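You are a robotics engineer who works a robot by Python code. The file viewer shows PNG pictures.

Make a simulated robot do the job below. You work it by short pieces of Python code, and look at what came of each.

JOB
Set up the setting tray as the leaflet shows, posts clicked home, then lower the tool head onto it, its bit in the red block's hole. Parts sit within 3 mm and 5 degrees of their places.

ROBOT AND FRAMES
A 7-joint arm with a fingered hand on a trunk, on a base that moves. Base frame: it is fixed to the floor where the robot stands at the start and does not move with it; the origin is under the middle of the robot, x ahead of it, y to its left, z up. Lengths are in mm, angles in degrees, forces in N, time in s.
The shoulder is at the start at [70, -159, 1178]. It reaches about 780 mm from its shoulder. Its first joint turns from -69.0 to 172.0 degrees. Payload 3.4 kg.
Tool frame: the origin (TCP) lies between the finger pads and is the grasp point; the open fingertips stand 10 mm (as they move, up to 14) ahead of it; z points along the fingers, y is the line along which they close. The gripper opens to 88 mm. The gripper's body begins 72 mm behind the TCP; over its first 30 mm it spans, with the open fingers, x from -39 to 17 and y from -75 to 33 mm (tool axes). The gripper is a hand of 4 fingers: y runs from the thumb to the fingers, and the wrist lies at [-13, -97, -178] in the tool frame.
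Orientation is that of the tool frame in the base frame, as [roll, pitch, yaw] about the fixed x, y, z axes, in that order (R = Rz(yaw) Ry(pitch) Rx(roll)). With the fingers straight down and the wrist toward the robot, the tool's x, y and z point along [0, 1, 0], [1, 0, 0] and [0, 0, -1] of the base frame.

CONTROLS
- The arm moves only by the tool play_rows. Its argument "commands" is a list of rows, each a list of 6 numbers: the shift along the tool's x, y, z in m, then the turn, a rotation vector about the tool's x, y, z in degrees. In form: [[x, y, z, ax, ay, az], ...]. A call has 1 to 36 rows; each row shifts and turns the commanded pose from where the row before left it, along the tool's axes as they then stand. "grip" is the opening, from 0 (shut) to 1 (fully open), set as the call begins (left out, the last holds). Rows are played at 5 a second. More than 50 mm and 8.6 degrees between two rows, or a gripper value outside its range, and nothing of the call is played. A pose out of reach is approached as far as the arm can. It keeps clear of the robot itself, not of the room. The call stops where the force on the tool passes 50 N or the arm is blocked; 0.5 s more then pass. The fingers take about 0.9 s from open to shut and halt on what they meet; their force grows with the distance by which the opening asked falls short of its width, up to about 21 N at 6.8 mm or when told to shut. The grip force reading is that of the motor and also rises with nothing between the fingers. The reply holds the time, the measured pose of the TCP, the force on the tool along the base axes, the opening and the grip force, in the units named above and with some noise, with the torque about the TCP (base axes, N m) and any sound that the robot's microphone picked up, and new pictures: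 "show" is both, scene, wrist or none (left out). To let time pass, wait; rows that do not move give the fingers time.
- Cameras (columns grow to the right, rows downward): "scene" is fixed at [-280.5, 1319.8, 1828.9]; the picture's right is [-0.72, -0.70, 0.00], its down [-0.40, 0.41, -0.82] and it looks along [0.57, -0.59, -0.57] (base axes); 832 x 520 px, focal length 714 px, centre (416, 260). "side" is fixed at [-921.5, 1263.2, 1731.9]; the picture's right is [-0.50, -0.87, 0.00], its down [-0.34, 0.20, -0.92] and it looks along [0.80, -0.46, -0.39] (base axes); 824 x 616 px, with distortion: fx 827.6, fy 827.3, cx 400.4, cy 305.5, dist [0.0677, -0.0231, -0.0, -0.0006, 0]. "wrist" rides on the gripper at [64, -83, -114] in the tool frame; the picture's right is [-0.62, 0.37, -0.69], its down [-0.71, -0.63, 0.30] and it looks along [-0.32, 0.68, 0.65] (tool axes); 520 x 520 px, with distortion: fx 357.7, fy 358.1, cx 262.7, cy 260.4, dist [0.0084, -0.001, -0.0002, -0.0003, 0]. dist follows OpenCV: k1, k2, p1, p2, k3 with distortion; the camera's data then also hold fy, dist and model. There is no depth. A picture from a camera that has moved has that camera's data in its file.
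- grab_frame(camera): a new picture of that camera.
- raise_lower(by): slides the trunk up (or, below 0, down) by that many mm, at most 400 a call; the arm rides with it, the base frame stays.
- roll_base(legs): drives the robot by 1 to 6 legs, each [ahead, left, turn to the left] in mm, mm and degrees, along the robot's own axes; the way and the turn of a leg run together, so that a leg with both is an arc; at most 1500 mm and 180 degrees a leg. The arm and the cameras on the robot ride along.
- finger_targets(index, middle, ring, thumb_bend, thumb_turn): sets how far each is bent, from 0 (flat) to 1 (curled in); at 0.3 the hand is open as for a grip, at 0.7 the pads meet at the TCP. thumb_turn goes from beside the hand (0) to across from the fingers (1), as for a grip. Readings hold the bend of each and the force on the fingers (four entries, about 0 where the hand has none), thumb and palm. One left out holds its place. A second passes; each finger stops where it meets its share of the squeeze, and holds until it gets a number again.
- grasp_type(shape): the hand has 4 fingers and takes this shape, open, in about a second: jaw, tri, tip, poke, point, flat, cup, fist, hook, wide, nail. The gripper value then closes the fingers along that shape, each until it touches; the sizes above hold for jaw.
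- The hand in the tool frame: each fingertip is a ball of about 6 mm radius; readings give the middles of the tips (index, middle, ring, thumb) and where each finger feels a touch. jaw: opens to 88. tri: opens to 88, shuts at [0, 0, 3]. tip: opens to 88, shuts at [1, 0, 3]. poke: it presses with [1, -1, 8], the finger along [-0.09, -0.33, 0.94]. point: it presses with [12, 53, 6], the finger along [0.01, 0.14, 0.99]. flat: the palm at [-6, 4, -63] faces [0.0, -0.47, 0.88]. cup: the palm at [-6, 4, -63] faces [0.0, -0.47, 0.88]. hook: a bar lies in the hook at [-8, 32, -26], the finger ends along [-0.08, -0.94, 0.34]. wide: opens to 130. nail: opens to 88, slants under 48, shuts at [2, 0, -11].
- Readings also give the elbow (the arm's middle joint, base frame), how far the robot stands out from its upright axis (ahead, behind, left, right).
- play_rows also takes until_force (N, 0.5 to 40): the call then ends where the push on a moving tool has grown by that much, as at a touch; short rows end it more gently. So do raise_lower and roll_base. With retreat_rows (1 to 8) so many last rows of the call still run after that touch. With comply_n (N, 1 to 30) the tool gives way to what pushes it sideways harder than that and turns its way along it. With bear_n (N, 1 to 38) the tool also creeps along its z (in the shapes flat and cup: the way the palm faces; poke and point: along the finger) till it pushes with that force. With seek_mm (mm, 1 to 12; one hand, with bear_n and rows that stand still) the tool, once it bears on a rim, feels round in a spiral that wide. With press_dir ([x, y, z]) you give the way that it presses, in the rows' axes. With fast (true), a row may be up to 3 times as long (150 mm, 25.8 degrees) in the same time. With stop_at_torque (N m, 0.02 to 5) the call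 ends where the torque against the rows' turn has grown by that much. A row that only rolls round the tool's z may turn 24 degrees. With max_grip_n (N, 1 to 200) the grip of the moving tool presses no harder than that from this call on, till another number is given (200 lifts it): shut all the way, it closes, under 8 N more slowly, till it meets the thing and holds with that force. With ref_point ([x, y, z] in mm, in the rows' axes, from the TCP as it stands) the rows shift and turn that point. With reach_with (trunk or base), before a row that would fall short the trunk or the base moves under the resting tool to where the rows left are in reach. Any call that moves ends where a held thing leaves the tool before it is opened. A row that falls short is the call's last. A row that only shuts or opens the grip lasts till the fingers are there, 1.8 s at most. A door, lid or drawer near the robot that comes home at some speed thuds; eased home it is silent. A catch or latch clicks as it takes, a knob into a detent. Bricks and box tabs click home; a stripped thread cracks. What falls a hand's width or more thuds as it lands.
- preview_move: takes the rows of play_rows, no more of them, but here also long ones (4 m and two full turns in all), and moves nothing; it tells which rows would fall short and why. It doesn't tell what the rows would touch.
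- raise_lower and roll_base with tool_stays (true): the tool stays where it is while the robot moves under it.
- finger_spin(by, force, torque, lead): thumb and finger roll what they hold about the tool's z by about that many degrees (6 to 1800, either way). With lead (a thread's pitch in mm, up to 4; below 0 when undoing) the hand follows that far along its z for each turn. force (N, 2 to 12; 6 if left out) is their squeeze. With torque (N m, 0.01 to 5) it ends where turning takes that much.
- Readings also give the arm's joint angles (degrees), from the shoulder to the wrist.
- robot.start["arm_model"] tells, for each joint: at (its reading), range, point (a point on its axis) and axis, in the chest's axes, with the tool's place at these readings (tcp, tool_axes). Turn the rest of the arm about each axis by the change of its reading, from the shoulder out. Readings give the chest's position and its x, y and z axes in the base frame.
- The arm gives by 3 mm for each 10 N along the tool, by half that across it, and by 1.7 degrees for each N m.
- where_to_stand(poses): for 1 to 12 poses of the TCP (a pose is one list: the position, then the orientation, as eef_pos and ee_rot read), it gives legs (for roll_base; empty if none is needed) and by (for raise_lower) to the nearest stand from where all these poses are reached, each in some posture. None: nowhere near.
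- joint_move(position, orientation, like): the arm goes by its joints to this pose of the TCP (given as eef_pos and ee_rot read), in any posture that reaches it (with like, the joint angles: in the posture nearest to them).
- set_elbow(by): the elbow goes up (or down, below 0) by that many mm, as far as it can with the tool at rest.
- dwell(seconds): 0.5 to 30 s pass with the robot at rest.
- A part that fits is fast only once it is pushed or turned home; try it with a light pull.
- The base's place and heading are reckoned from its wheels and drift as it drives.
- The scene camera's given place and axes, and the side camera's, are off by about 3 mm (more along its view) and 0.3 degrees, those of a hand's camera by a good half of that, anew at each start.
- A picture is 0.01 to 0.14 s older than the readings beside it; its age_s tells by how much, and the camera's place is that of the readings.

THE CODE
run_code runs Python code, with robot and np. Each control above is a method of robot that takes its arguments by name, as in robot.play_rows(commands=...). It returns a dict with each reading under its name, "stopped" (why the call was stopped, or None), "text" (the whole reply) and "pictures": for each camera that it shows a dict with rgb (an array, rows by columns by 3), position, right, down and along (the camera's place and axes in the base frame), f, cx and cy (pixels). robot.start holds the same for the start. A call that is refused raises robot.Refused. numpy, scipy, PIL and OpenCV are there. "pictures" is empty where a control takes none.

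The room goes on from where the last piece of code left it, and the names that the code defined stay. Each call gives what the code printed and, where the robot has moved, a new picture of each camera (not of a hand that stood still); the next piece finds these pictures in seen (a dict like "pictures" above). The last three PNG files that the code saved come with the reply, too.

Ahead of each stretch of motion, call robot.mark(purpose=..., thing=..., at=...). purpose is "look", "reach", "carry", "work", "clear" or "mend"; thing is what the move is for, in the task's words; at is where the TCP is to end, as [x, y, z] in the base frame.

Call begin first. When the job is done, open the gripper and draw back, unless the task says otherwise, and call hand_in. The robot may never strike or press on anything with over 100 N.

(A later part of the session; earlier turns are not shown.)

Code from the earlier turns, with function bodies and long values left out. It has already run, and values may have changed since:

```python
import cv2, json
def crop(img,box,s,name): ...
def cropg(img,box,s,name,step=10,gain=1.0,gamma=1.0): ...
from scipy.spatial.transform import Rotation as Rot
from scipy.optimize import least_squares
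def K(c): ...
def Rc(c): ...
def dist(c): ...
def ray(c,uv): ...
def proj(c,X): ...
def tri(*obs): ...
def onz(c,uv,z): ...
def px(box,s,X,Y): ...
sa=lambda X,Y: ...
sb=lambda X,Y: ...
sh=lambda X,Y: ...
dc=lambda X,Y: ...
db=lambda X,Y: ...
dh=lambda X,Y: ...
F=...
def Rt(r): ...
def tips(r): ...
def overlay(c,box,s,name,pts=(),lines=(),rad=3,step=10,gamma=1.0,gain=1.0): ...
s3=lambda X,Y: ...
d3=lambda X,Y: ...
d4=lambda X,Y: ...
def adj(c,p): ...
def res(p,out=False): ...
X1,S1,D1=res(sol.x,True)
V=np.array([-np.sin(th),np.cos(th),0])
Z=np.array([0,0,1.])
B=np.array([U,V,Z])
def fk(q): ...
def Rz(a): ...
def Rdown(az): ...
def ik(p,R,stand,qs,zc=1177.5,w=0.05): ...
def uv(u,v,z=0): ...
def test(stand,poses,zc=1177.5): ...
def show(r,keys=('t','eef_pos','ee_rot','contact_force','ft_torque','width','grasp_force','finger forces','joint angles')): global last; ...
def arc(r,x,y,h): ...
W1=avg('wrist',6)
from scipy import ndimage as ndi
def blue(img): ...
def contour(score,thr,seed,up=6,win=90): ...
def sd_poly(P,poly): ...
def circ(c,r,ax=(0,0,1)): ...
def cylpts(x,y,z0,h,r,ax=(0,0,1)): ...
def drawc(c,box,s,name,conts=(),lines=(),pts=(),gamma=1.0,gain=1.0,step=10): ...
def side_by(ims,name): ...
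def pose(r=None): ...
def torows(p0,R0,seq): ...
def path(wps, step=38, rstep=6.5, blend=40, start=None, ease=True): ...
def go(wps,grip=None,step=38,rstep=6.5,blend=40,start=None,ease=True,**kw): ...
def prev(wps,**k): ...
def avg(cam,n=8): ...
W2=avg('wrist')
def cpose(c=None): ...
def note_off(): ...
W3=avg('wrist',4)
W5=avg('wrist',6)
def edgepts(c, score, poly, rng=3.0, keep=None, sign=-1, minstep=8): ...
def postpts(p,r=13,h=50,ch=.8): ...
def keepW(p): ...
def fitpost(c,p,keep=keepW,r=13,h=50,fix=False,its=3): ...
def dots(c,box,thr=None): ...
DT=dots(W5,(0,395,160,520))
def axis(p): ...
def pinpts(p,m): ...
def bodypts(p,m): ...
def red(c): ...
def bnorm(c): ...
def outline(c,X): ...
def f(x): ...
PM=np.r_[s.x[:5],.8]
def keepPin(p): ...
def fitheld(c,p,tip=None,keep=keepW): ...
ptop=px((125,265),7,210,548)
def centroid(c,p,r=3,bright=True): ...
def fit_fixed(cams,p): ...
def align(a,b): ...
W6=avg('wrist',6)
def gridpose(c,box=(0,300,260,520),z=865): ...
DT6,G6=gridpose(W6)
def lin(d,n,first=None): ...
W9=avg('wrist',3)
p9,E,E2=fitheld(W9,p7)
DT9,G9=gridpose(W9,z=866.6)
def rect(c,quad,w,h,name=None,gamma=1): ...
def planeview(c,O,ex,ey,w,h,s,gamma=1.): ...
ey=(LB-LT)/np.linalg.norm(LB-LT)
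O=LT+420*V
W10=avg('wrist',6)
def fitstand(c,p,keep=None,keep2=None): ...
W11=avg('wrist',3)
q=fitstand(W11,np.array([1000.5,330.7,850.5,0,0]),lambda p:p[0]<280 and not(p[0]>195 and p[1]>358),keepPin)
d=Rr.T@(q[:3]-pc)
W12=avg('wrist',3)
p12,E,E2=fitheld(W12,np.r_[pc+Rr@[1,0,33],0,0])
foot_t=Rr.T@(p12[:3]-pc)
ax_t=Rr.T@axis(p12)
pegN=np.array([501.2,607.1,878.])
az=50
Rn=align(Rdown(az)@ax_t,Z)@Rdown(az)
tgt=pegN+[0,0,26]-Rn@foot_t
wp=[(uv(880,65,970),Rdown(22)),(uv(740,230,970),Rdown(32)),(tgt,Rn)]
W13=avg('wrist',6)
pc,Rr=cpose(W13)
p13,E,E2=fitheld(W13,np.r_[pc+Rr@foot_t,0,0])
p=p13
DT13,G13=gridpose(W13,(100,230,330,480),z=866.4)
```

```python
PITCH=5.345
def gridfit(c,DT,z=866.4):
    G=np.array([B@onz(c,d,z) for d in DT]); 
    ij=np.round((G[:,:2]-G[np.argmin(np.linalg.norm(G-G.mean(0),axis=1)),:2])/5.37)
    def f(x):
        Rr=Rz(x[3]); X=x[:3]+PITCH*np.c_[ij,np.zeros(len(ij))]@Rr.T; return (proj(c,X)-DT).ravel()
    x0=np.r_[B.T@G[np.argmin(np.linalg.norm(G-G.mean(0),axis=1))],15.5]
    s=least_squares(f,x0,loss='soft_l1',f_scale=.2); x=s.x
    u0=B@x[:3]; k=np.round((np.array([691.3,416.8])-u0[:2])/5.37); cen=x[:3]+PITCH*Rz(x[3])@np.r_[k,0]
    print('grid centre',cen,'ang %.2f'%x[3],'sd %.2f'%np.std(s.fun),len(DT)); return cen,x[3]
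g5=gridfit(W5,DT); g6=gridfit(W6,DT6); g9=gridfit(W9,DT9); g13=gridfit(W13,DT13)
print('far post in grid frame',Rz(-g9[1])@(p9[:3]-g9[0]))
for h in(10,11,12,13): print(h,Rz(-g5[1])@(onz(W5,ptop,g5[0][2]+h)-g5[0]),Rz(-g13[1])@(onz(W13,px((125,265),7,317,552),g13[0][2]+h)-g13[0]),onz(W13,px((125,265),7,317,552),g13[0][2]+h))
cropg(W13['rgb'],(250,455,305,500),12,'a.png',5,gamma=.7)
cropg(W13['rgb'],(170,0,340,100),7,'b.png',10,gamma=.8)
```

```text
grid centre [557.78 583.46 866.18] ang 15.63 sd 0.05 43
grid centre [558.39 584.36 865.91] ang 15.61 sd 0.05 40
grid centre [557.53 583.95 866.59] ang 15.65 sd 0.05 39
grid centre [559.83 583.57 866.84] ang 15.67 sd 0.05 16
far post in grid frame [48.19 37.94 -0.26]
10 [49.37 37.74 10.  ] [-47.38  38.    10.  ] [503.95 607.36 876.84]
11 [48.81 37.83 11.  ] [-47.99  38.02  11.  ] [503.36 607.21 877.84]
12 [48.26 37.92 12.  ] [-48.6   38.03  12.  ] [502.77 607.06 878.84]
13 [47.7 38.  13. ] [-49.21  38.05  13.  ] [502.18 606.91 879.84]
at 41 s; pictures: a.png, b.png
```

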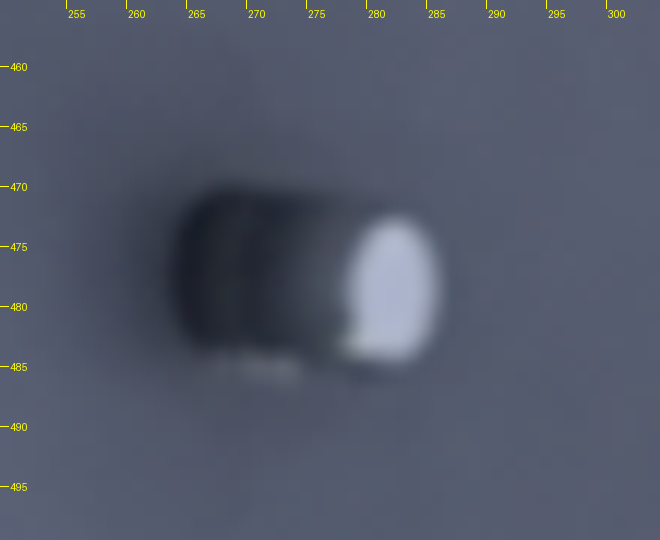

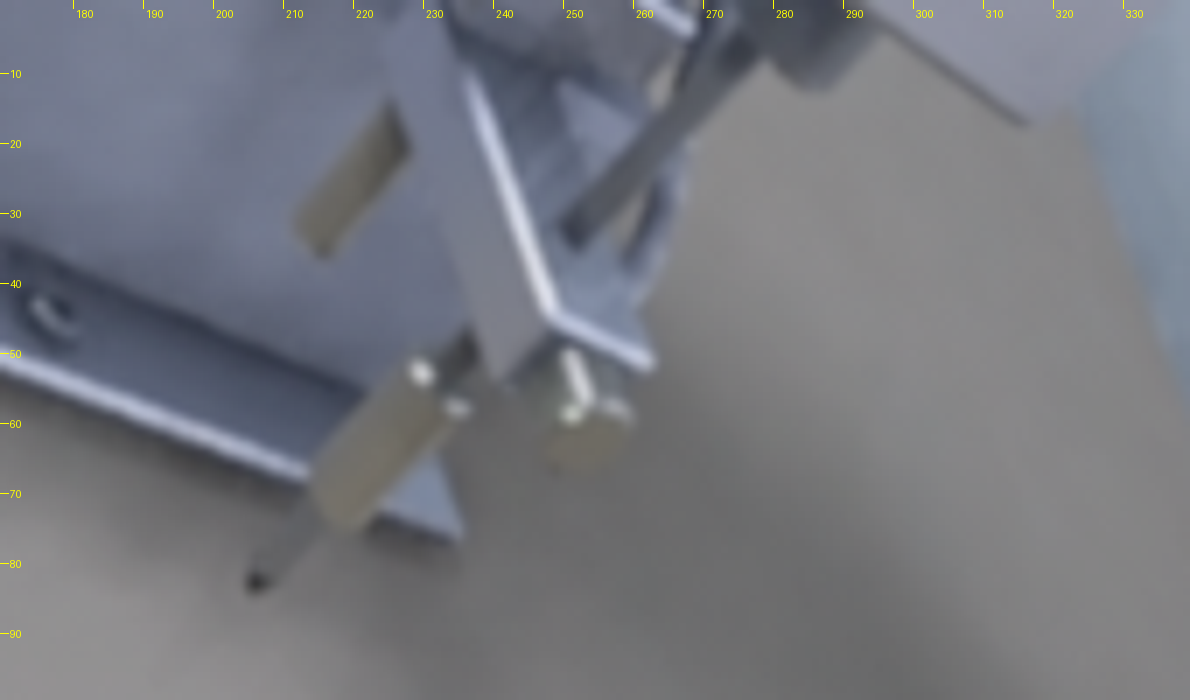

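```python
foot_t=Rr.T@(p13[:3]-pc)
r=go([(pc+[0.7,2.7,-24.5],Rr)],step=10,start=(pc,Rr)); note_off()
W14=avg('wrist',4); pc,Rr=cpose(W14)
p14,E,E2=fitheld(W14,np.r_[pc+Rr@foot_t,0,0])
DT14,G14=gridpose(W14,(100,230,330,480),z=866.4); g14=gridfit(W14,DT14)
print('foot in tray frame',Rz(-g14[1])@(p14[:3]-g14[0]))
```

```text
stopped: None | t=42.5 eef_pos=[502.4, 609.1, 913.8] ee_rot=[179.7, -0.2, 140.0] contact_force=[-0.4, 0.3, -1.0] ft_torque=[-0.01, 0.01, -0.01] width=15.1 grasp_force=21.1 finger forces=[10.6, 10.8, 0.1, 0.1, 20.1, 0.1] joint angles=[97.8, -1.6, 65.3, 121.6, 42.9, 68.9, -75.1]
   > joints allow a turn about the tool's z of: [100.0, -70.0]
   cam-derived tcp [501.63 608.43 913.18] [179.67  -0.45 140.02]
post bottom [502.58 608.59 880.47] tilt [0.68 0.26] sd 0.15374297166966408 tool bottom [-0.88  0.54 32.71] mid [-0.83  1.02  4.71]
grid centre [559.41 584.37 864.55] ang 15.55 sd 0.07 11
foot in tray frame [-48.25  38.58  15.92]
at 42 s; pictures: scene, wrist, side
```

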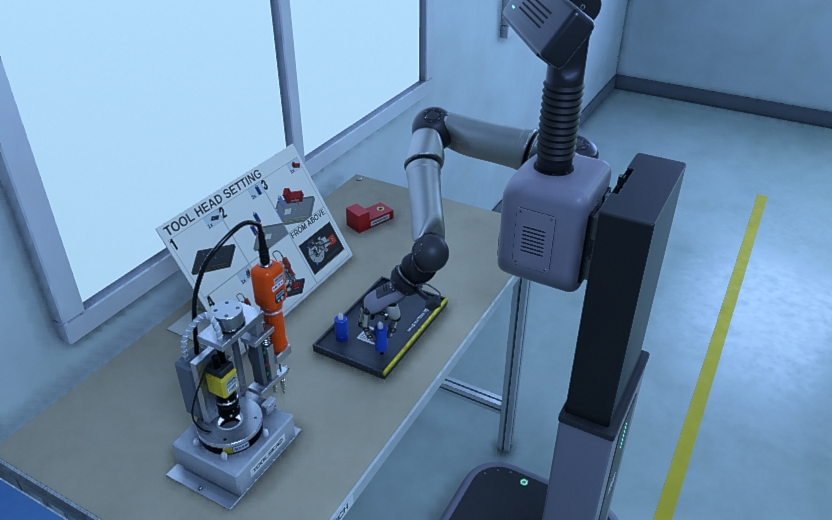

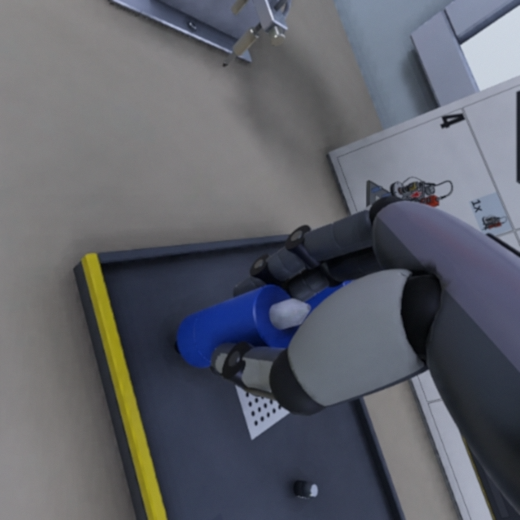

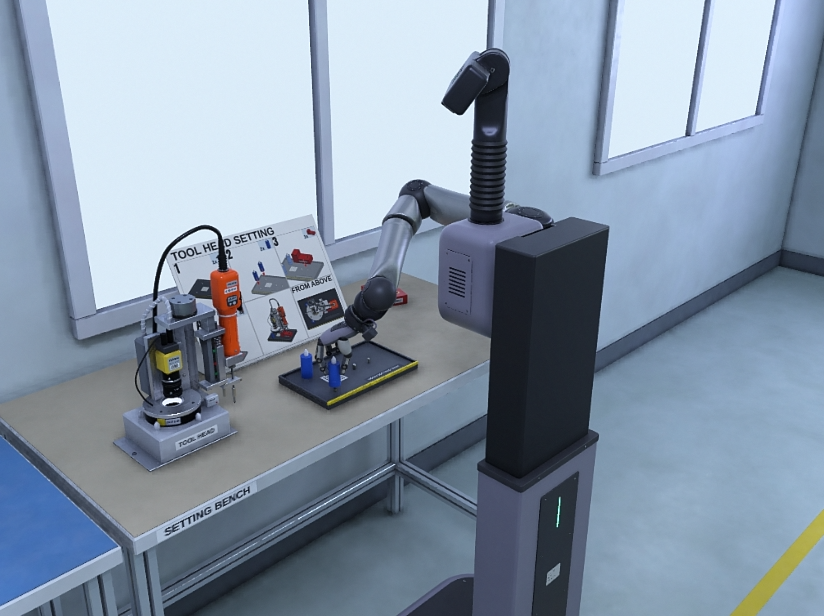

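```python
robot.mark(purpose='work',thing='second blue post',at=[502,608,898])
r=show(robot.play_rows(commands=lin([0,0,-23],14,first=[.1,-.5,0]),until_force=10)); note_off()
W15=avg('wrist',4); pc,Rr=cpose(W15)
p15,E,E2=fitheld(W15,np.r_[pc+Rr@foot_t,0,0])
DT15,G15=gridpose(W15,(100,230,330,480),z=866.4); g15=gridfit(W15,DT15)
print('foot in tray frame',Rz(-g15[1])@(p15[:3]-g15[0]))
```

```text
stopped: stopped in row 14: the force on the tool changed by as much as was asked; the commanded pose now lies on the row's line, as far along as the tool got | t=45.8 eef_pos=[500.6, 608.2, 898.3] ee_rot=[179.3, -0.5, 140.2] contact_force=[-2.2, -1.3, 1.6] ft_torque=[-0.05, 0.01, -0.03] width=15.0 grasp_force=21.0 finger forces=[10.4, 10.4, 0.0, 0.0, 22.1, 0.0] joint angles=[96.2, -2.5, 62.9, 120.5, 39.9, 68.3, -73.4]
   > joints allow a turn about the tool's z of: [90.0, -90.0]
   > heard: snap
   cam-derived tcp [501.   608.38 898.38] [179.23  -0.41 140.15]
post bottom [502.2  608.18 866.01] tilt [-0.35 -0.  ] sd 0.1482901832175533 tool bottom [-1.28  0.18 32.36] mid [-0.95  0.44  4.37]
grid centre [556.5  582.97 863.77] ang 16.12 sd 0.12 4
foot in tray frame [-45.17  39.3    2.25]
at 46 s; pictures: scene, wrist, side
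```

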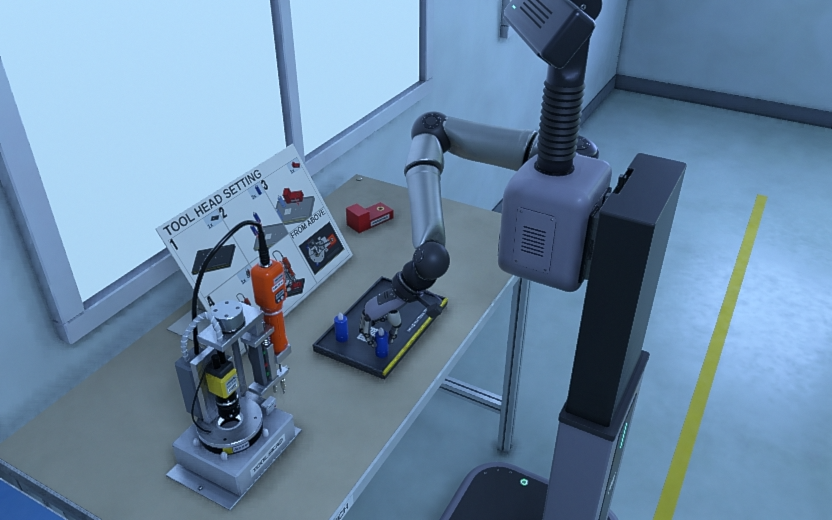

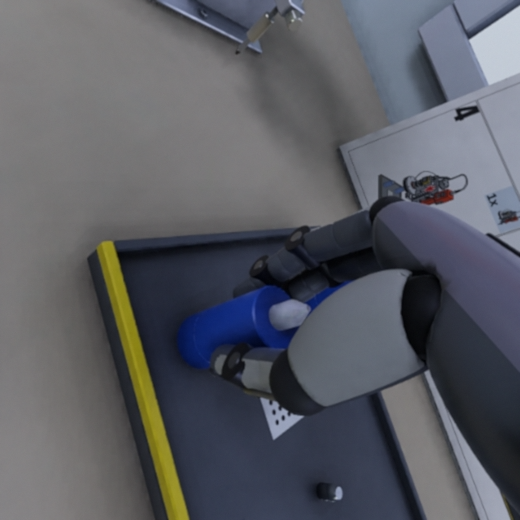

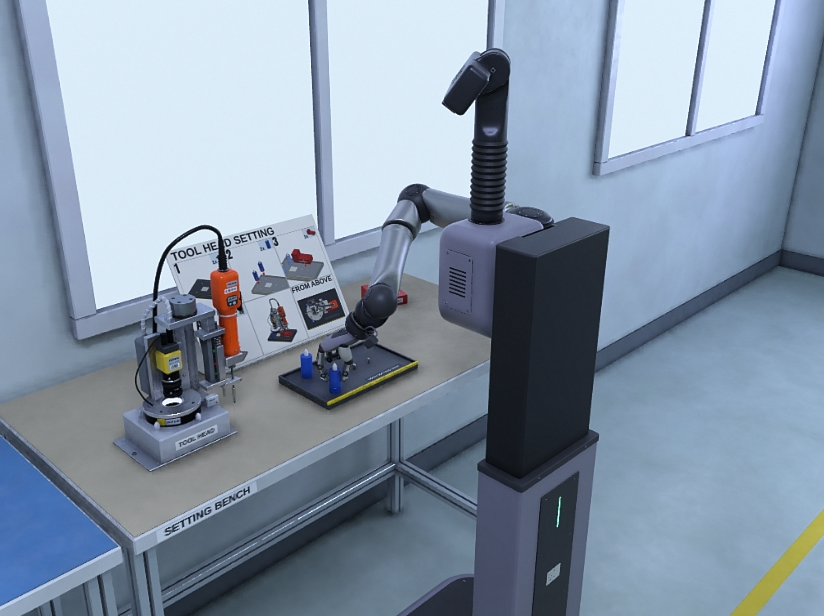

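```python
r=show(robot.play_rows(commands=lin([0,0,5],5)+[[0]*6]*2,until_force=4)); note_off()
W16=avg('wrist',3); p16,E,E2=fitheld(W16,p15)
cropg(W3['rgb'],(0,0,190,135),7,'a.png',10,gamma=.8)
side_by([cropg(W10['rgb'],(0,430,110,520),7,None,10,gamma=.8),cropg(W11['rgb'],(40,430,180,520),6,None,10,gamma=.8)],'b.png')
```

```text
stopped: stopped in row 5: the force on the tool changed by as much as was asked; the commanded pose now lies on the row's line, as far along as the tool got | t=47.3 eef_pos=[500.6, 608.4, 898.8] ee_rot=[179.2, -0.2, 140.2] contact_force=[-2.4, -1.0, -3.2] ft_torque=[0.03, -0.02, -0.05] width=15.0 grasp_force=21.6 finger forces=[10.2, 10.5, 0.1, 0.1, 20.6, 0.0] joint angles=[96.3, -2.6, 62.9, 120.7, 39.9, 68.5, -73.2]
   > joints allow a turn about the tool's z of: [90.0, -90.0]
   cam-derived tcp [500.97 608.66 898.9 ] [179.19  -0.35 140.1 ]
post bottom [502.18 608.22 866.07] tilt [-0.38 -0.  ] sd 0.13667028613308227 tool bottom [-1.41 -0.03 32.83] mid [-1.1   0.25  4.83]
at 47 s; pictures: scene, wrist, side, a.png, b.png
```

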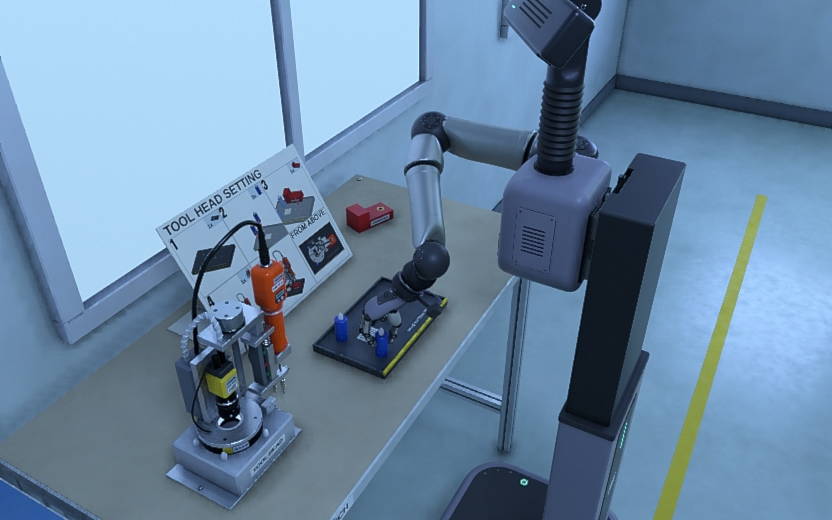

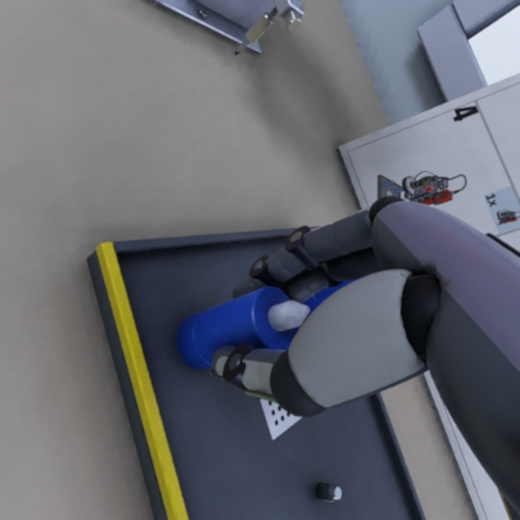

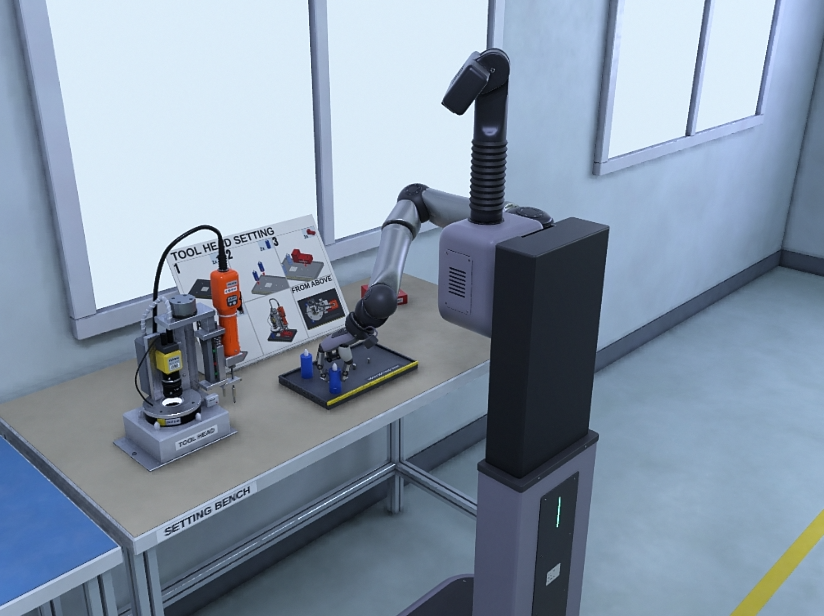

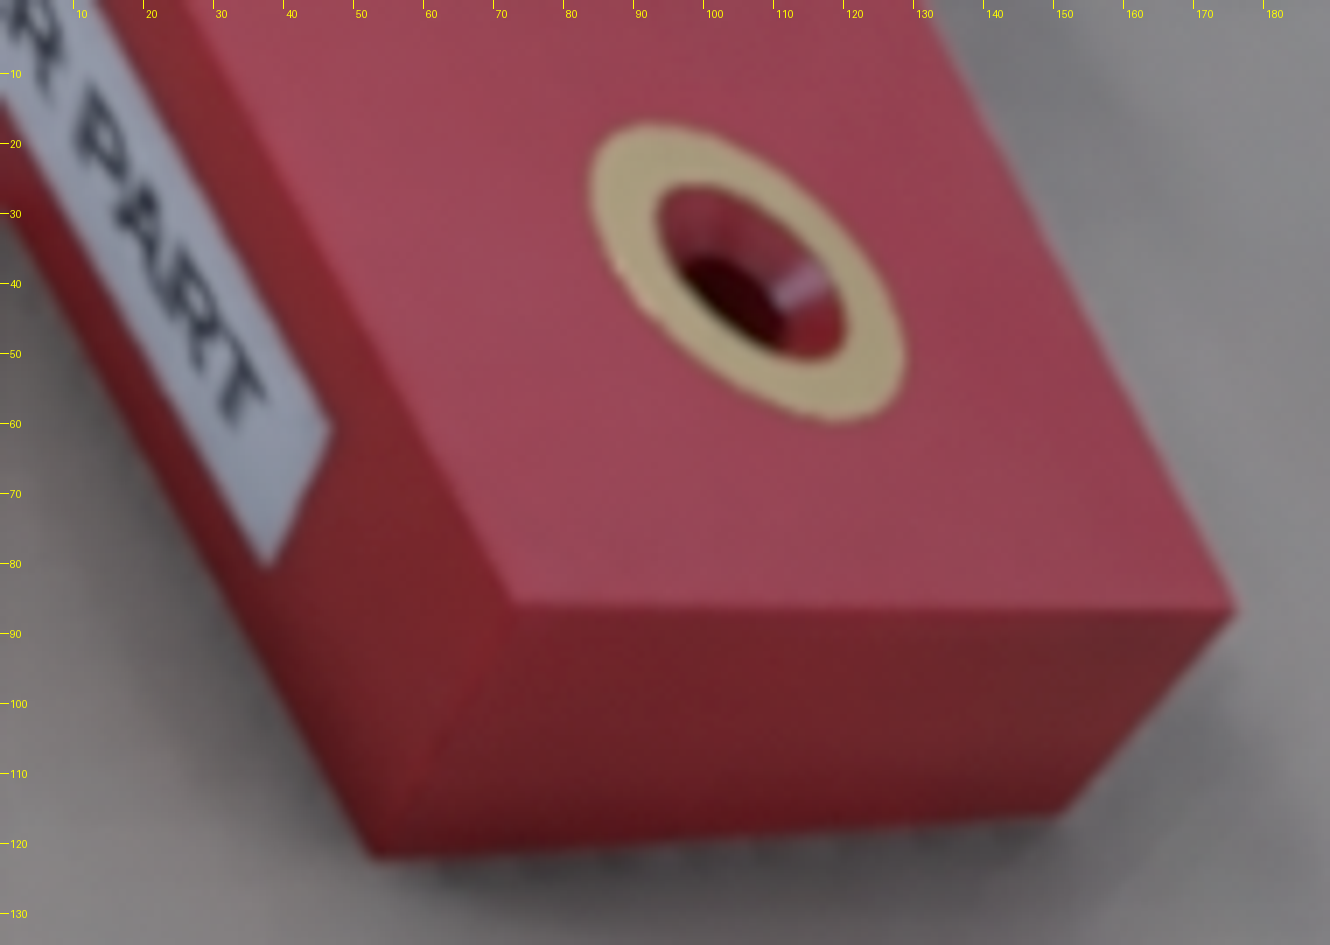

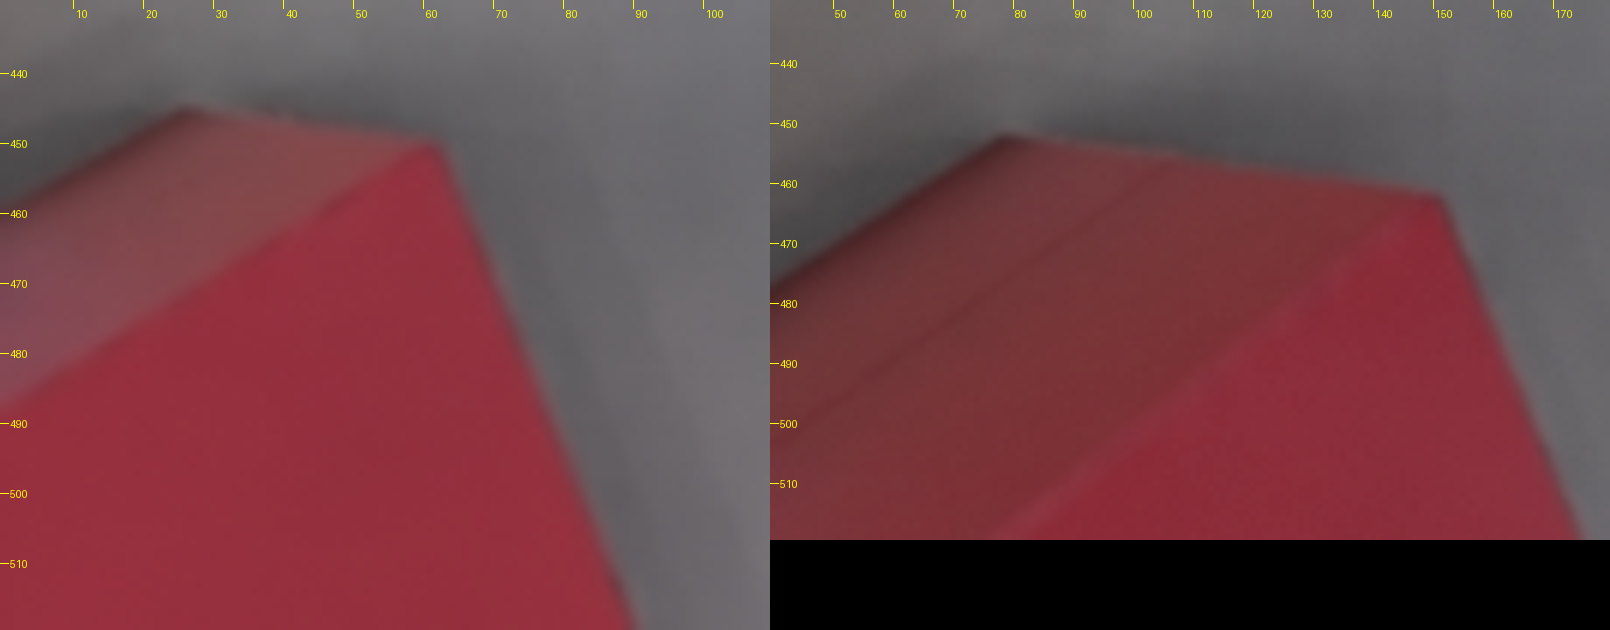

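```python
def blk(m):
    Wd,L,Lt,H1,H2,bh=m; w=Wd/2
    return dict(nRt=[-w,-L,H1],fRt=[w,-L,H1],nRb=[-w,-L,0],fRb=[w,-L,0],hole=[0,-bh,H1],fI=[w,-Lt,H1],nI=[-w,-Lt,H1],fT=[w,-Lt,H2],nT=[-w,-Lt,H2],fLb=[w,0,0],nLb=[-w,0,0],fLt=[w,0,H2],nLt=[-w,0,H2])
w3=lambda X,Y:px((0,0),7,X,Y); w2=lambda X,Y:px((0,0),6,X,Y)
OB=[(W3,dict(nRt=w3(514,602),fRt=w3(1238,608),nRb=w3(369,861),fRb=w3(1061,816),hole=w3(749,274))),
(W2,dict(nRt=w2(180,996),fRt=w2(724,916),nRb=w2(110,1127),fRb=w2(626,1036),hole=w2(364,740),fI=w2(342,212),fT=w2(425,17))),
(W1,dict(fRt=px((0,125),5,174,843))),
(W10,dict(fLb=px((0,430),7,186,106),fLt=px((0,430),7,440,146))),
(W11,dict(fLb=px((40,430),6,235,133),fLt=px((40,430),6,672,197)))]
nm=dict(bT1='fLt',bT2='fT',bT3='nT',bT4='nLt',bB4='nLb',bB1='fLb',bL2='fRt',bL3='nRt',bB3='nRb',hole='hole')
OF=[(S1,{v:F[k][0] for k,v in nm.items()}),(D1,{v:F[k][1] for k,v in nm.items()})]
def f(x):
    m=blk(x[4:10]); Rb=Rz(x[3]); R=[]
    for i,(c,o) in enumerate(OB):
        for k,u in o.items(): R+=list((proj(c,x[:3]+x[13+3*i:16+3*i]+Rb@m[k])-u)/.4)
    for c,o in OF:
        for k,u in o.items(): R+=list((proj(c,x[:3]+x[10:13]+Rb@m[k])-u)/.5)
    return np.r_[R,x[13:]/.8,(x[2]-850.8)/.7]
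s=least_squares(f,np.r_[907,324,851,-7,52,112,36,27,53,90,-5,-6,2,np.zeros(15)],loss='soft_l1'); print(s.x,np.std(s.fun)); BP=s.x[:4]; BM=s.x[4:10]
for c,g,q in((W13,g13,px((250,455),12,393,290)),):
    print('B1 in tray frame',Rz(-g[1])@(onz(c,q,g[0][2]+11.7)-g[0]))
cal=np.mean([X1['cal%d'%i] for i in(1,2,3,4)],0)
for k in('pegFar','pegNear','pegB1','pegB2'):
    print(k,Rz(-15)@(onz(S1,F[k][0],878.5)-np.mean([onz(S1,F['cal%d'%i][0],867) for i in(1,2,3,4)],0)),Rz(-15)@(onz(D1,F[k][1],878.5)-np.mean([onz(D1,F['cal%d'%i][1],867) for i in(1,2,3,4)],0)))
planeview(W5,O+180*ey-280*V,-V,ey,140,110,10,.8).save('a.png')
planeview(D1,X1['leafTR']+420*V,-V,ey,420,300,3.5,.8).save('b.png')
```

```text
[908.76 324.98 851.55  -4.41  53.92 112.88  34.12  25.93  51.78  90.83  -6.46  -7.43   1.81  -0.59   0.38  -0.37   0.38   0.94   0.12  -1.01  -0.32
  -0.25   0.58  -1.29   0.47   0.31   0.02   1.61] 0.6106468431951106
B1 in tray frame [  0.12 -60.92  11.7 ]
pegFar [47.77 37.8  11.5 ] [44.51 38.59 11.5 ]
pegNear [-47.16  37.67  11.5 ] [-49.12  37.69  11.5 ]
pegB1 [  0.23 -60.    11.5 ] [  0.34 -60.4   11.5 ]
pegB2 [   0.35 -103.68   11.5 ] [  -1.69 -102.55   11.5 ]
at 47 s; pictures: a.png, b.png
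```

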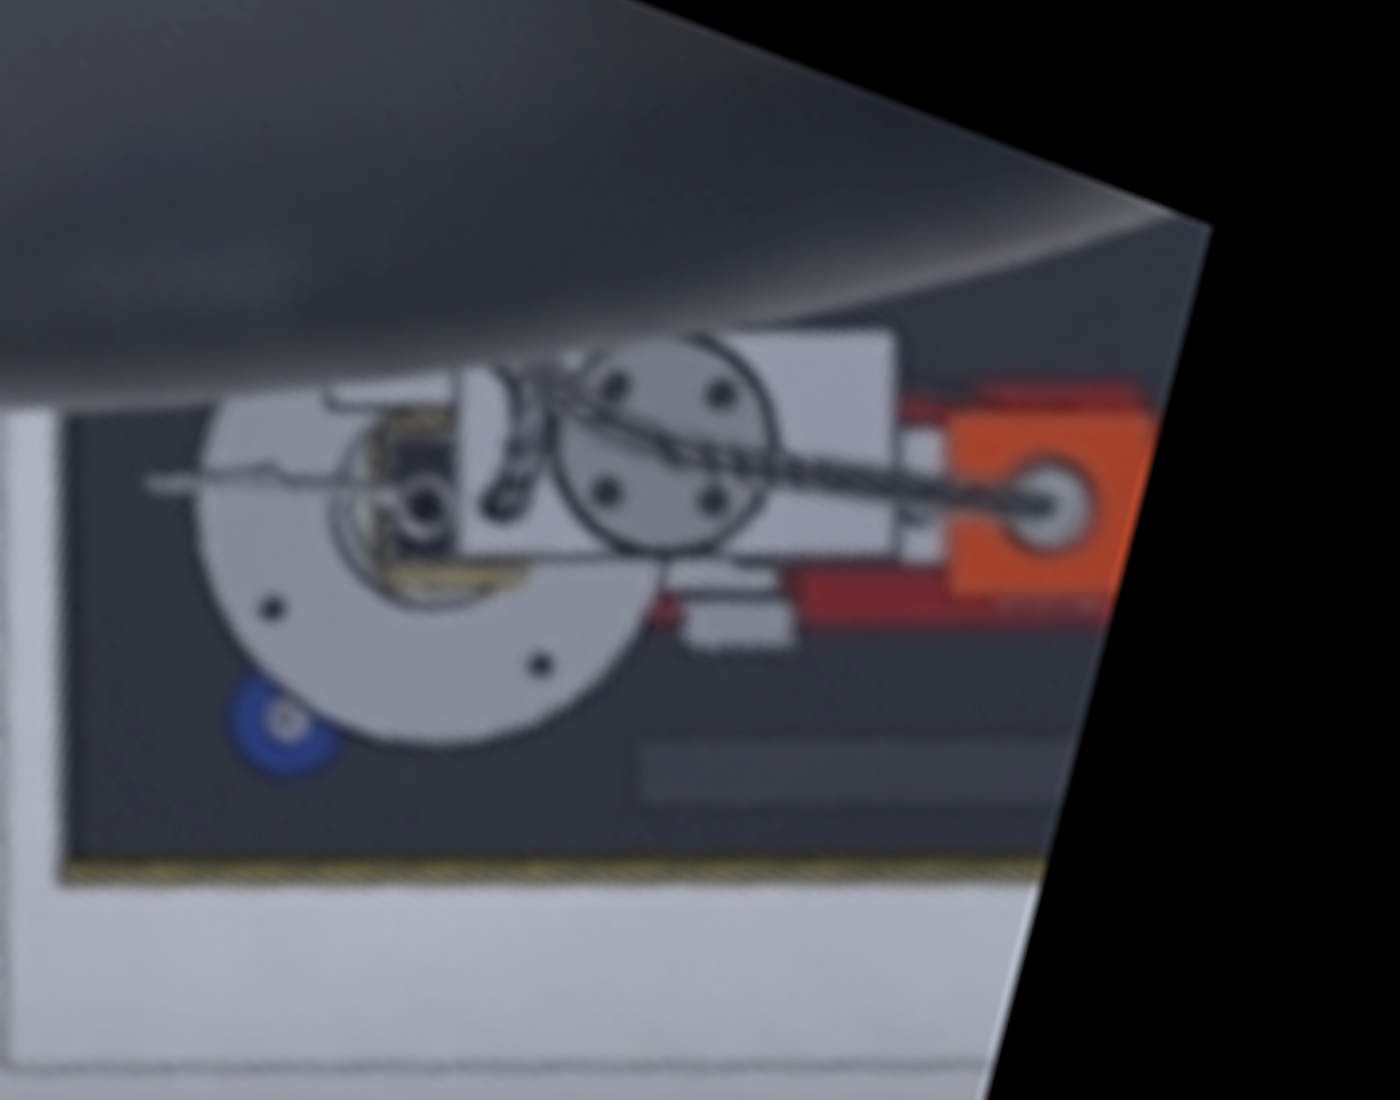

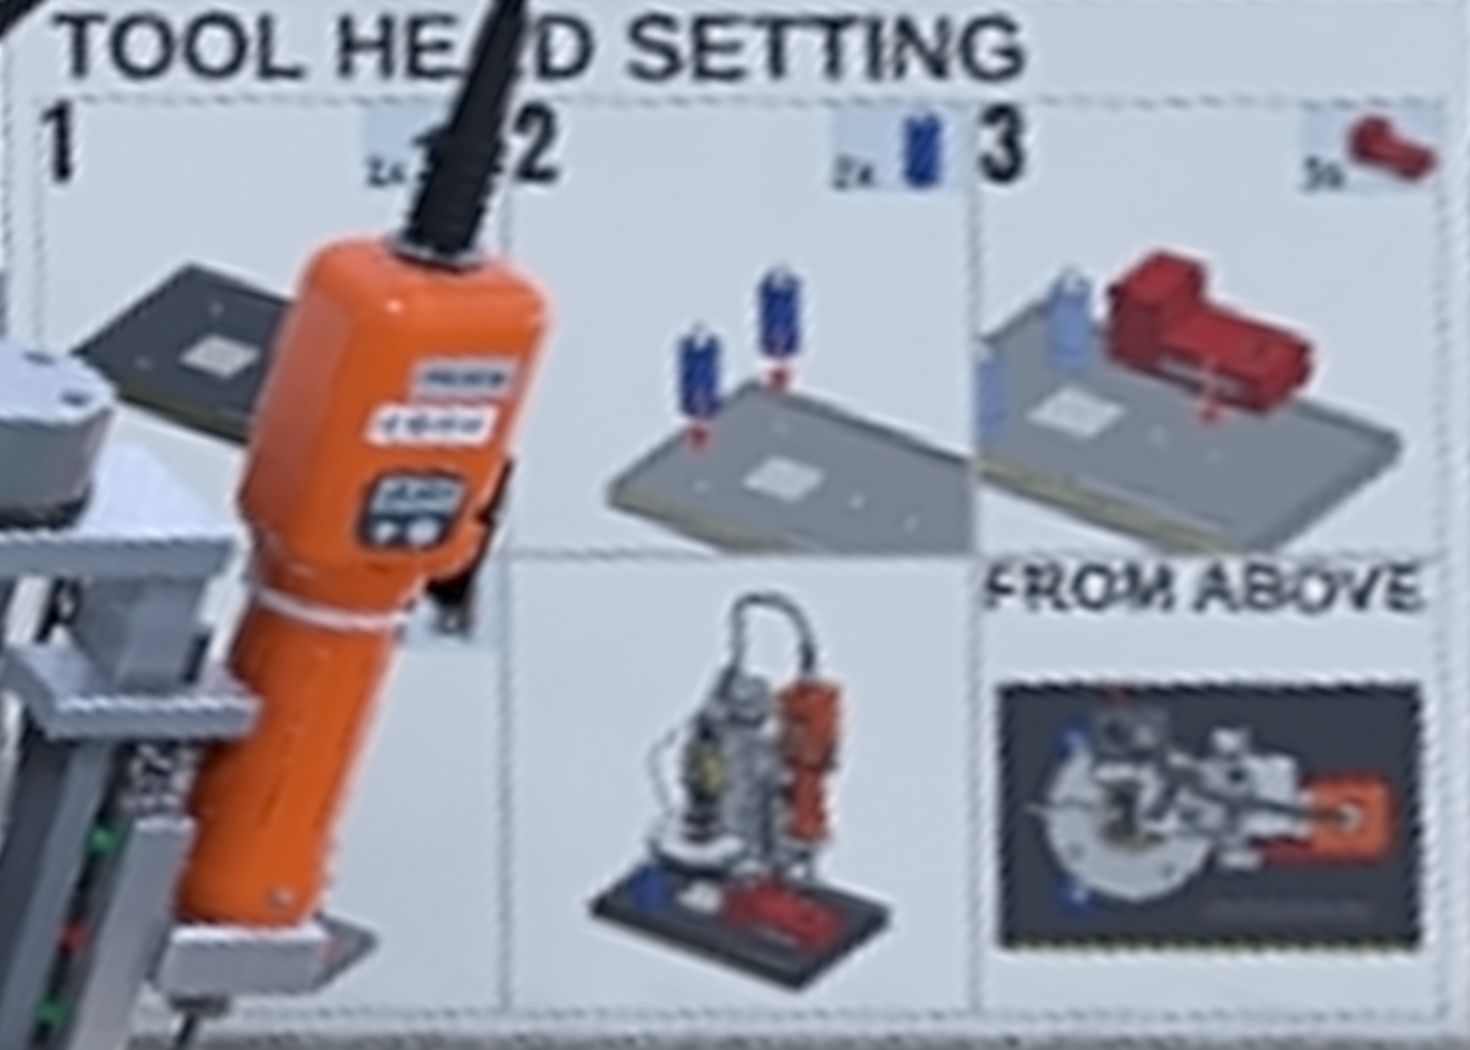

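```python
gb=np.array([0,-47.4,20.]); GB=BP[:3]+Rz(BP[3])@gb; print(GB)
pc,Rr=cpose()
wp=[(pc+[0,0,75],Rr),(uv(760,200,975),Rdown(20)),(GB+[0,0,95],Rdown(BP[3])),(GB+[0,0,70],Rdown(BP[3]))]
prev(wp+[(GB,Rdown(BP[3]))],start=(pc,Rr))
robot.mark(purpose='clear',thing='second blue post',at=[501,608,972])
r=show(robot.play_rows(commands=[[0]*6],grip=0.56))
robot.mark(purpose='reach',thing='red block',at=[float(x) for x in GB])
pc,Rr=cpose()
r=go(wp,grip=0.9,blend=40,start=(pc,Rr)); note_off(); print(r['trunk travel left (down, up)'],r['fingertips'])
W17=avg('wrist',6); r17=last
```

```text
[905.11 277.72 871.55]
20 rows every row is in reach
fingertips at the last pose, as now bent (base frame): [[920.0, 284.0, 868.0], [917.0, 269.0, 867.0], [901.0, 256.0, 926.0], [888.0, 278.0, 869.0]]
stopped: None | t=48.6 eef_pos=[501.5, 609.2, 897.9] ee_rot=[179.4, -0.3, 140.1] contact_force=[-0.6, 0.2, 0.0] ft_torque=[0.02, -0.01, 0.0] width=48.1 grasp_force=0.0 finger forces=[0.0, 0.0, 0.0, 0.0, 0.0, 0.0] joint angles=[96.3, -2.5, 62.9, 120.4, 40.0, 68.3, -73.4]
   > mean force: [-0.95, -0.34, -0.58]
   > joints allow a turn about the tool's z of: [90.0, -90.0]
stopped: None | t=53.6 eef_pos=[904.7, 277.7, 940.6] ee_rot=[-179.8, 0.3, 85.6] contact_force=[-0.2, 0.3, -0.5] ft_torque=[0.0, 0.03, -0.04] width=79.8 grasp_force=0.1 finger forces=[0.0, 0.0, 0.0, 0.0, 0.0, 0.1] joint angles=[105.6, 49.2, 54.0, 89.4, 61.8, 50.6, -104.3]
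   > joints allow a turn about the tool's z of: [100.0, -30.0]
   cam-derived tcp [903.66 278.21 942.1 ] [-179.83    0.31   85.51]
[-815.0, 25.0] [[7.1, 45.9, 3.2], [-7.0, 45.1, 4.0], [-21.0, -5.9, -46.0], [-0.1, -46.0, 1.8]]
at 54 s; pictures: scene, wrist, side
```

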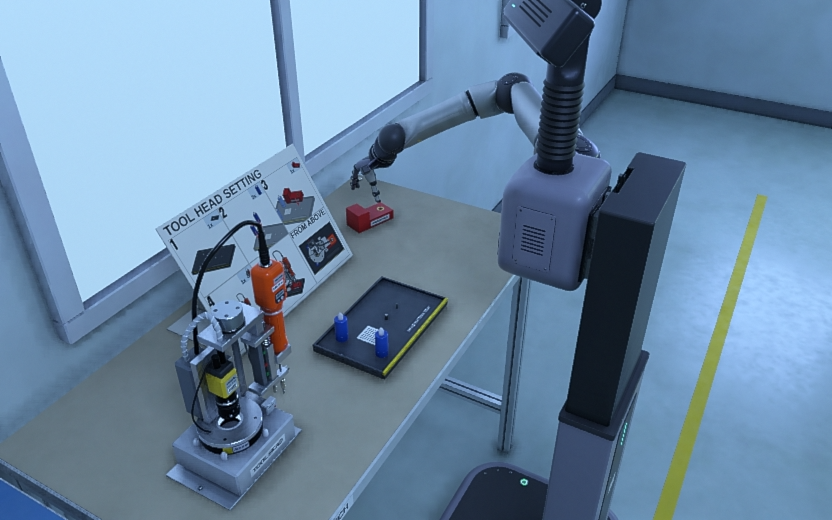

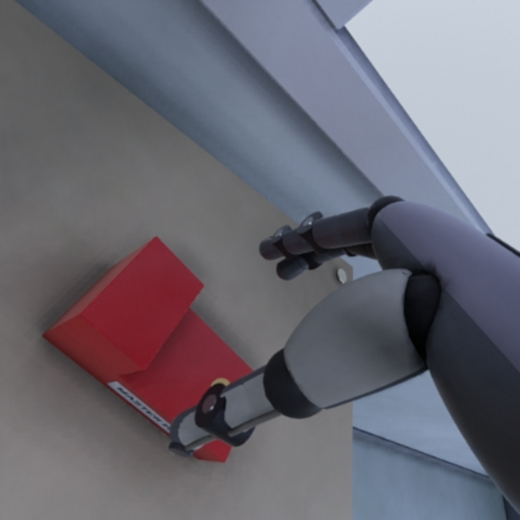

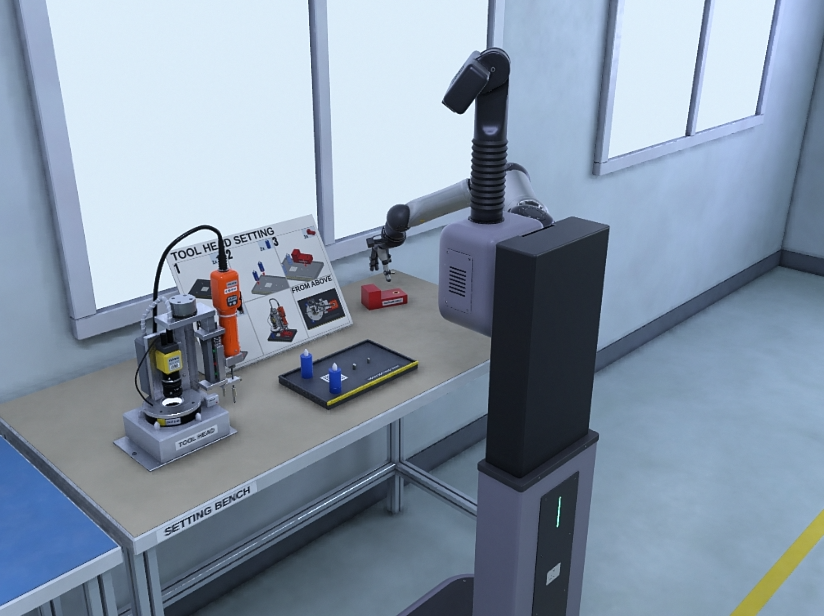

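```python
def redsc(c):
    a=c['rgb'].astype(float); return (a[...,0]-a[...,1])
def seg_edges(c,sc,A,Bp,rng=3.0,minstep=20,mask=None,trim=4):
    a,b=proj(c,A),proj(c,Bp); n=int(np.linalg.norm(b-a)/1.5); out=[]
    if n<4: return np.zeros((0,2))
    t=np.linspace(0,1,n); Pp=proj(c,np.array(A)+t[:,None]*(np.array(Bp)-A)); tg=(b-a)/np.linalg.norm(b-a); nn=np.array([tg[1],-tg[0]]); d=np.arange(-rng,rng+.01,.1)
    for p in Pp:
        if min(np.linalg.norm(p-a),np.linalg.norm(p-b))<trim or p.min()<rng+1 or p[0]>sc.shape[1]-rng-2 or p[1]>sc.shape[0]-rng-2: continue
        if mask is not None and mask[int(p[1]),int(p[0])]: continue
        L=p+np.outer(d,nn); v=ndi.map_coordinates(sc,[L[:,1],L[:,0]],order=3,prefilter=False); lo,hi=v[:5].mean(),v[-5:].mean()
        if abs(hi-lo)<minstep: continue
        k=np.where(np.diff(np.sign(v-(lo+hi)/2))!=0)[0]
        if len(k)==1: out.append(L[k[0]]+nn*.05)
    return np.array(out).reshape(-1,2)
def line_res(c,E,A,Bp):
    if len(E)==0: return np.zeros(0)
    u=cv2.undistortPoints(E[:,None].astype(float),K(c),dist(c))[:,0]; u=np.c_[u,np.ones(len(u))]
    a=Rc(c)@(A-c['position']); b=Rc(c)@(Bp-c['position']); n=np.cross(a,b); n/=np.linalg.norm(n[:2]); return (u@n)*c['f']
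def bR(x): return Rot.from_euler('xyz',[x[4],x[5],x[3]],degrees=True).as_matrix()
def bpts(x,m=None): return {k:x[:3]+bR(x)@np.array(v) for k,v in blk(BM if m is None else m).items()}
def polymask(*polys):
    m=np.zeros((520,520),np.uint8)
    for p in polys: cv2.fillPoly(m,[np.int32(p)],1)
    return m>0
def fitblk(c,x,segs,mask,free=(0,1,2,3),dims=False):
    x=np.array(x,float); m=BM.copy(); sc=redsc(c); free=list(free)
    for it in range(3):
        Pq=bpts(x,m); EE=[seg_edges(c,sc,Pq[a],Pq[b],6 if it==0 else 3,mask=mask) for a,b in segs]
        def g(y):
            xx=x.copy(); xx[free]=y[:len(free)]; mm=np.r_[y[len(free):],BM[5]] if dims else m; Pq=bpts(xx,mm)
            R=np.concatenate([line_res(c,E,Pq[a],Pq[b]) for E,(a,b) in zip(EE,segs)])
            return np.r_[R,(mm-BM)*1.0] if dims else R
        s=least_squares(g,np.r_[x[free],m[:5]] if dims else x[free],loss='soft_l1',f_scale=.3); x[free]=s.x[:len(free)]
        if dims: m=np.r_[s.x[len(free):],BM[5]]
    pc,Rr=cpose(c); print('block',x,'sd %.2f'%np.std(s.fun),[len(E) for E in EE],m if dims else '','grasp pt in tool',Rr.T@(x[:3]+bR(x)@gb-pc))
    return x,m,EE
ALLS=[('nLb','nRb'),('nLb','nLt'),('nLb','fLb'),('fLb','fLt'),('nLt','fLt'),('fLt','fT'),('fT','nT'),('nLt','nT'),('fT','fI'),('fI','fRt'),('fRt','nRt'),('nRt','nRb'),('nI','nRt'),('nI','nT')]
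def drawblk(c,x,m,EE,box,s,name):
    Pq=bpts(x,m); return drawc(c,box,s,name,[E for E in EE if len(E)],[np.linspace(Pq[a],Pq[b],8) for a,b in ALLS],gamma=.8)
mk=polymask([(160,410),(200,385),(260,355),(520,200),(520,520),(260,450),(200,455),(195,470),(160,470)],[(95,385),(115,375),(180,420),(170,440)],[(205,372),(235,372),(235,392),(205,392)])
segs=[('nLb','nRb'),('nLb','fLb'),('fLb','fLt'),('fLt','fT'),('fT','nT'),('fI','fRt'),('nRt','nRb')]
mk2=mk|polymask([(100,310),(190,312),(186,330),(150,380),(130,372)])
x17,m17,EE=fitblk(W17,np.r_[BP,0,0],segs,mk2,dims=True)
drawblk(W17,x17,m17,EE,(30,225,270,475),4,'a.png')
```

```text
block [907.22 325.72 856.33  -4.34   0.     0.  ] sd 0.14 [42, 59, 29, 39, 21, 52, 12] [ 52.77 113.02  35.19  26.    51.49  90.83] grasp pt in tool [ 0.6   0.16 65.77]
at 54 s; pictures: a.png
```

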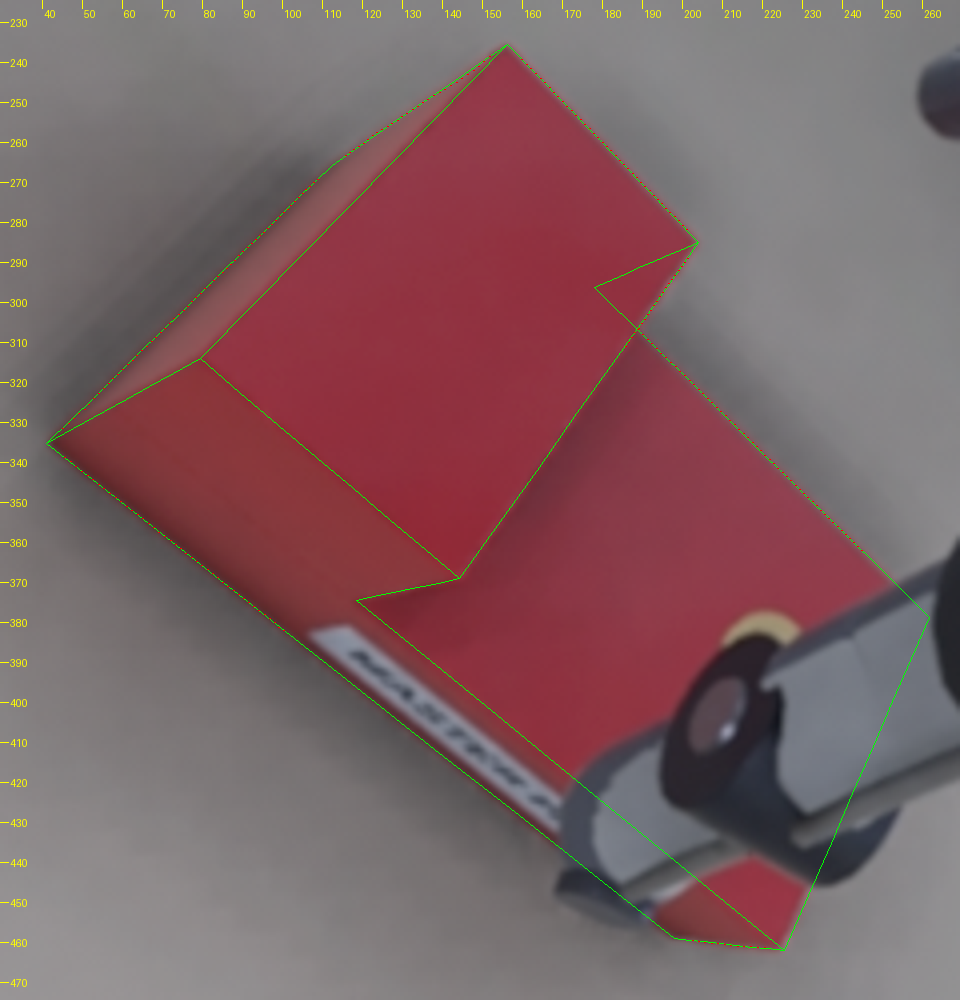

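```python
BM=np.array([54.0,115.5,36.0,26.6,52.8,93.5]); gb=np.array([0,-48.5,19.5])
x17,m17,EE=fitblk(W17,np.r_[BP,0,0],segs,mk2)
GB=x17[:3]+bR(x17)@gb; print(GB)
pc,Rr=cpose(W17)
r=go([(GB+[-0.5,0,0],Rdown(x17[3]))],step=22,start=(pc,Rr)); note_off(); print(r['fingertips'])
W18=avg('wrist',6); r18=last
drawblk(W18,x17,BM,[],(70,170,380,480),3,'a.png')
```

```text
block [909.12 325.17 851.58  -4.34   0.     0.  ] sd 0.11 [42, 59, 29, 39, 21, 52, 12]  grasp pt in tool [-0.87  2.11 71.02]
[905.45 276.81 871.08]
stopped: None | t=55.1 eef_pos=[906.7, 277.5, 869.0] ee_rot=[179.9, 0.0, 85.7] contact_force=[-0.7, 0.8, -1.0] ft_torque=[0.01, -0.01, -0.02] width=79.8 grasp_force=0.1 finger forces=[0.0, 0.0, 0.0, 0.0, 0.1, 0.0] joint angles=[96.8, 45.3, 51.6, 83.5, 54.4, 42.9, -96.3]
   > joints allow a turn about the tool's z of: [90.0, -20.0]
   cam-derived tcp [904.29 277.66 869.51] [179.84  -0.02  85.61]
[[7.1, 45.9, 3.2], [-7.0, 45.1, 4.0], [-21.0, -5.9, -46.0], [-0.1, -46.0, 1.8]]
at 55 s; pictures: scene, wrist, side, a.png
```

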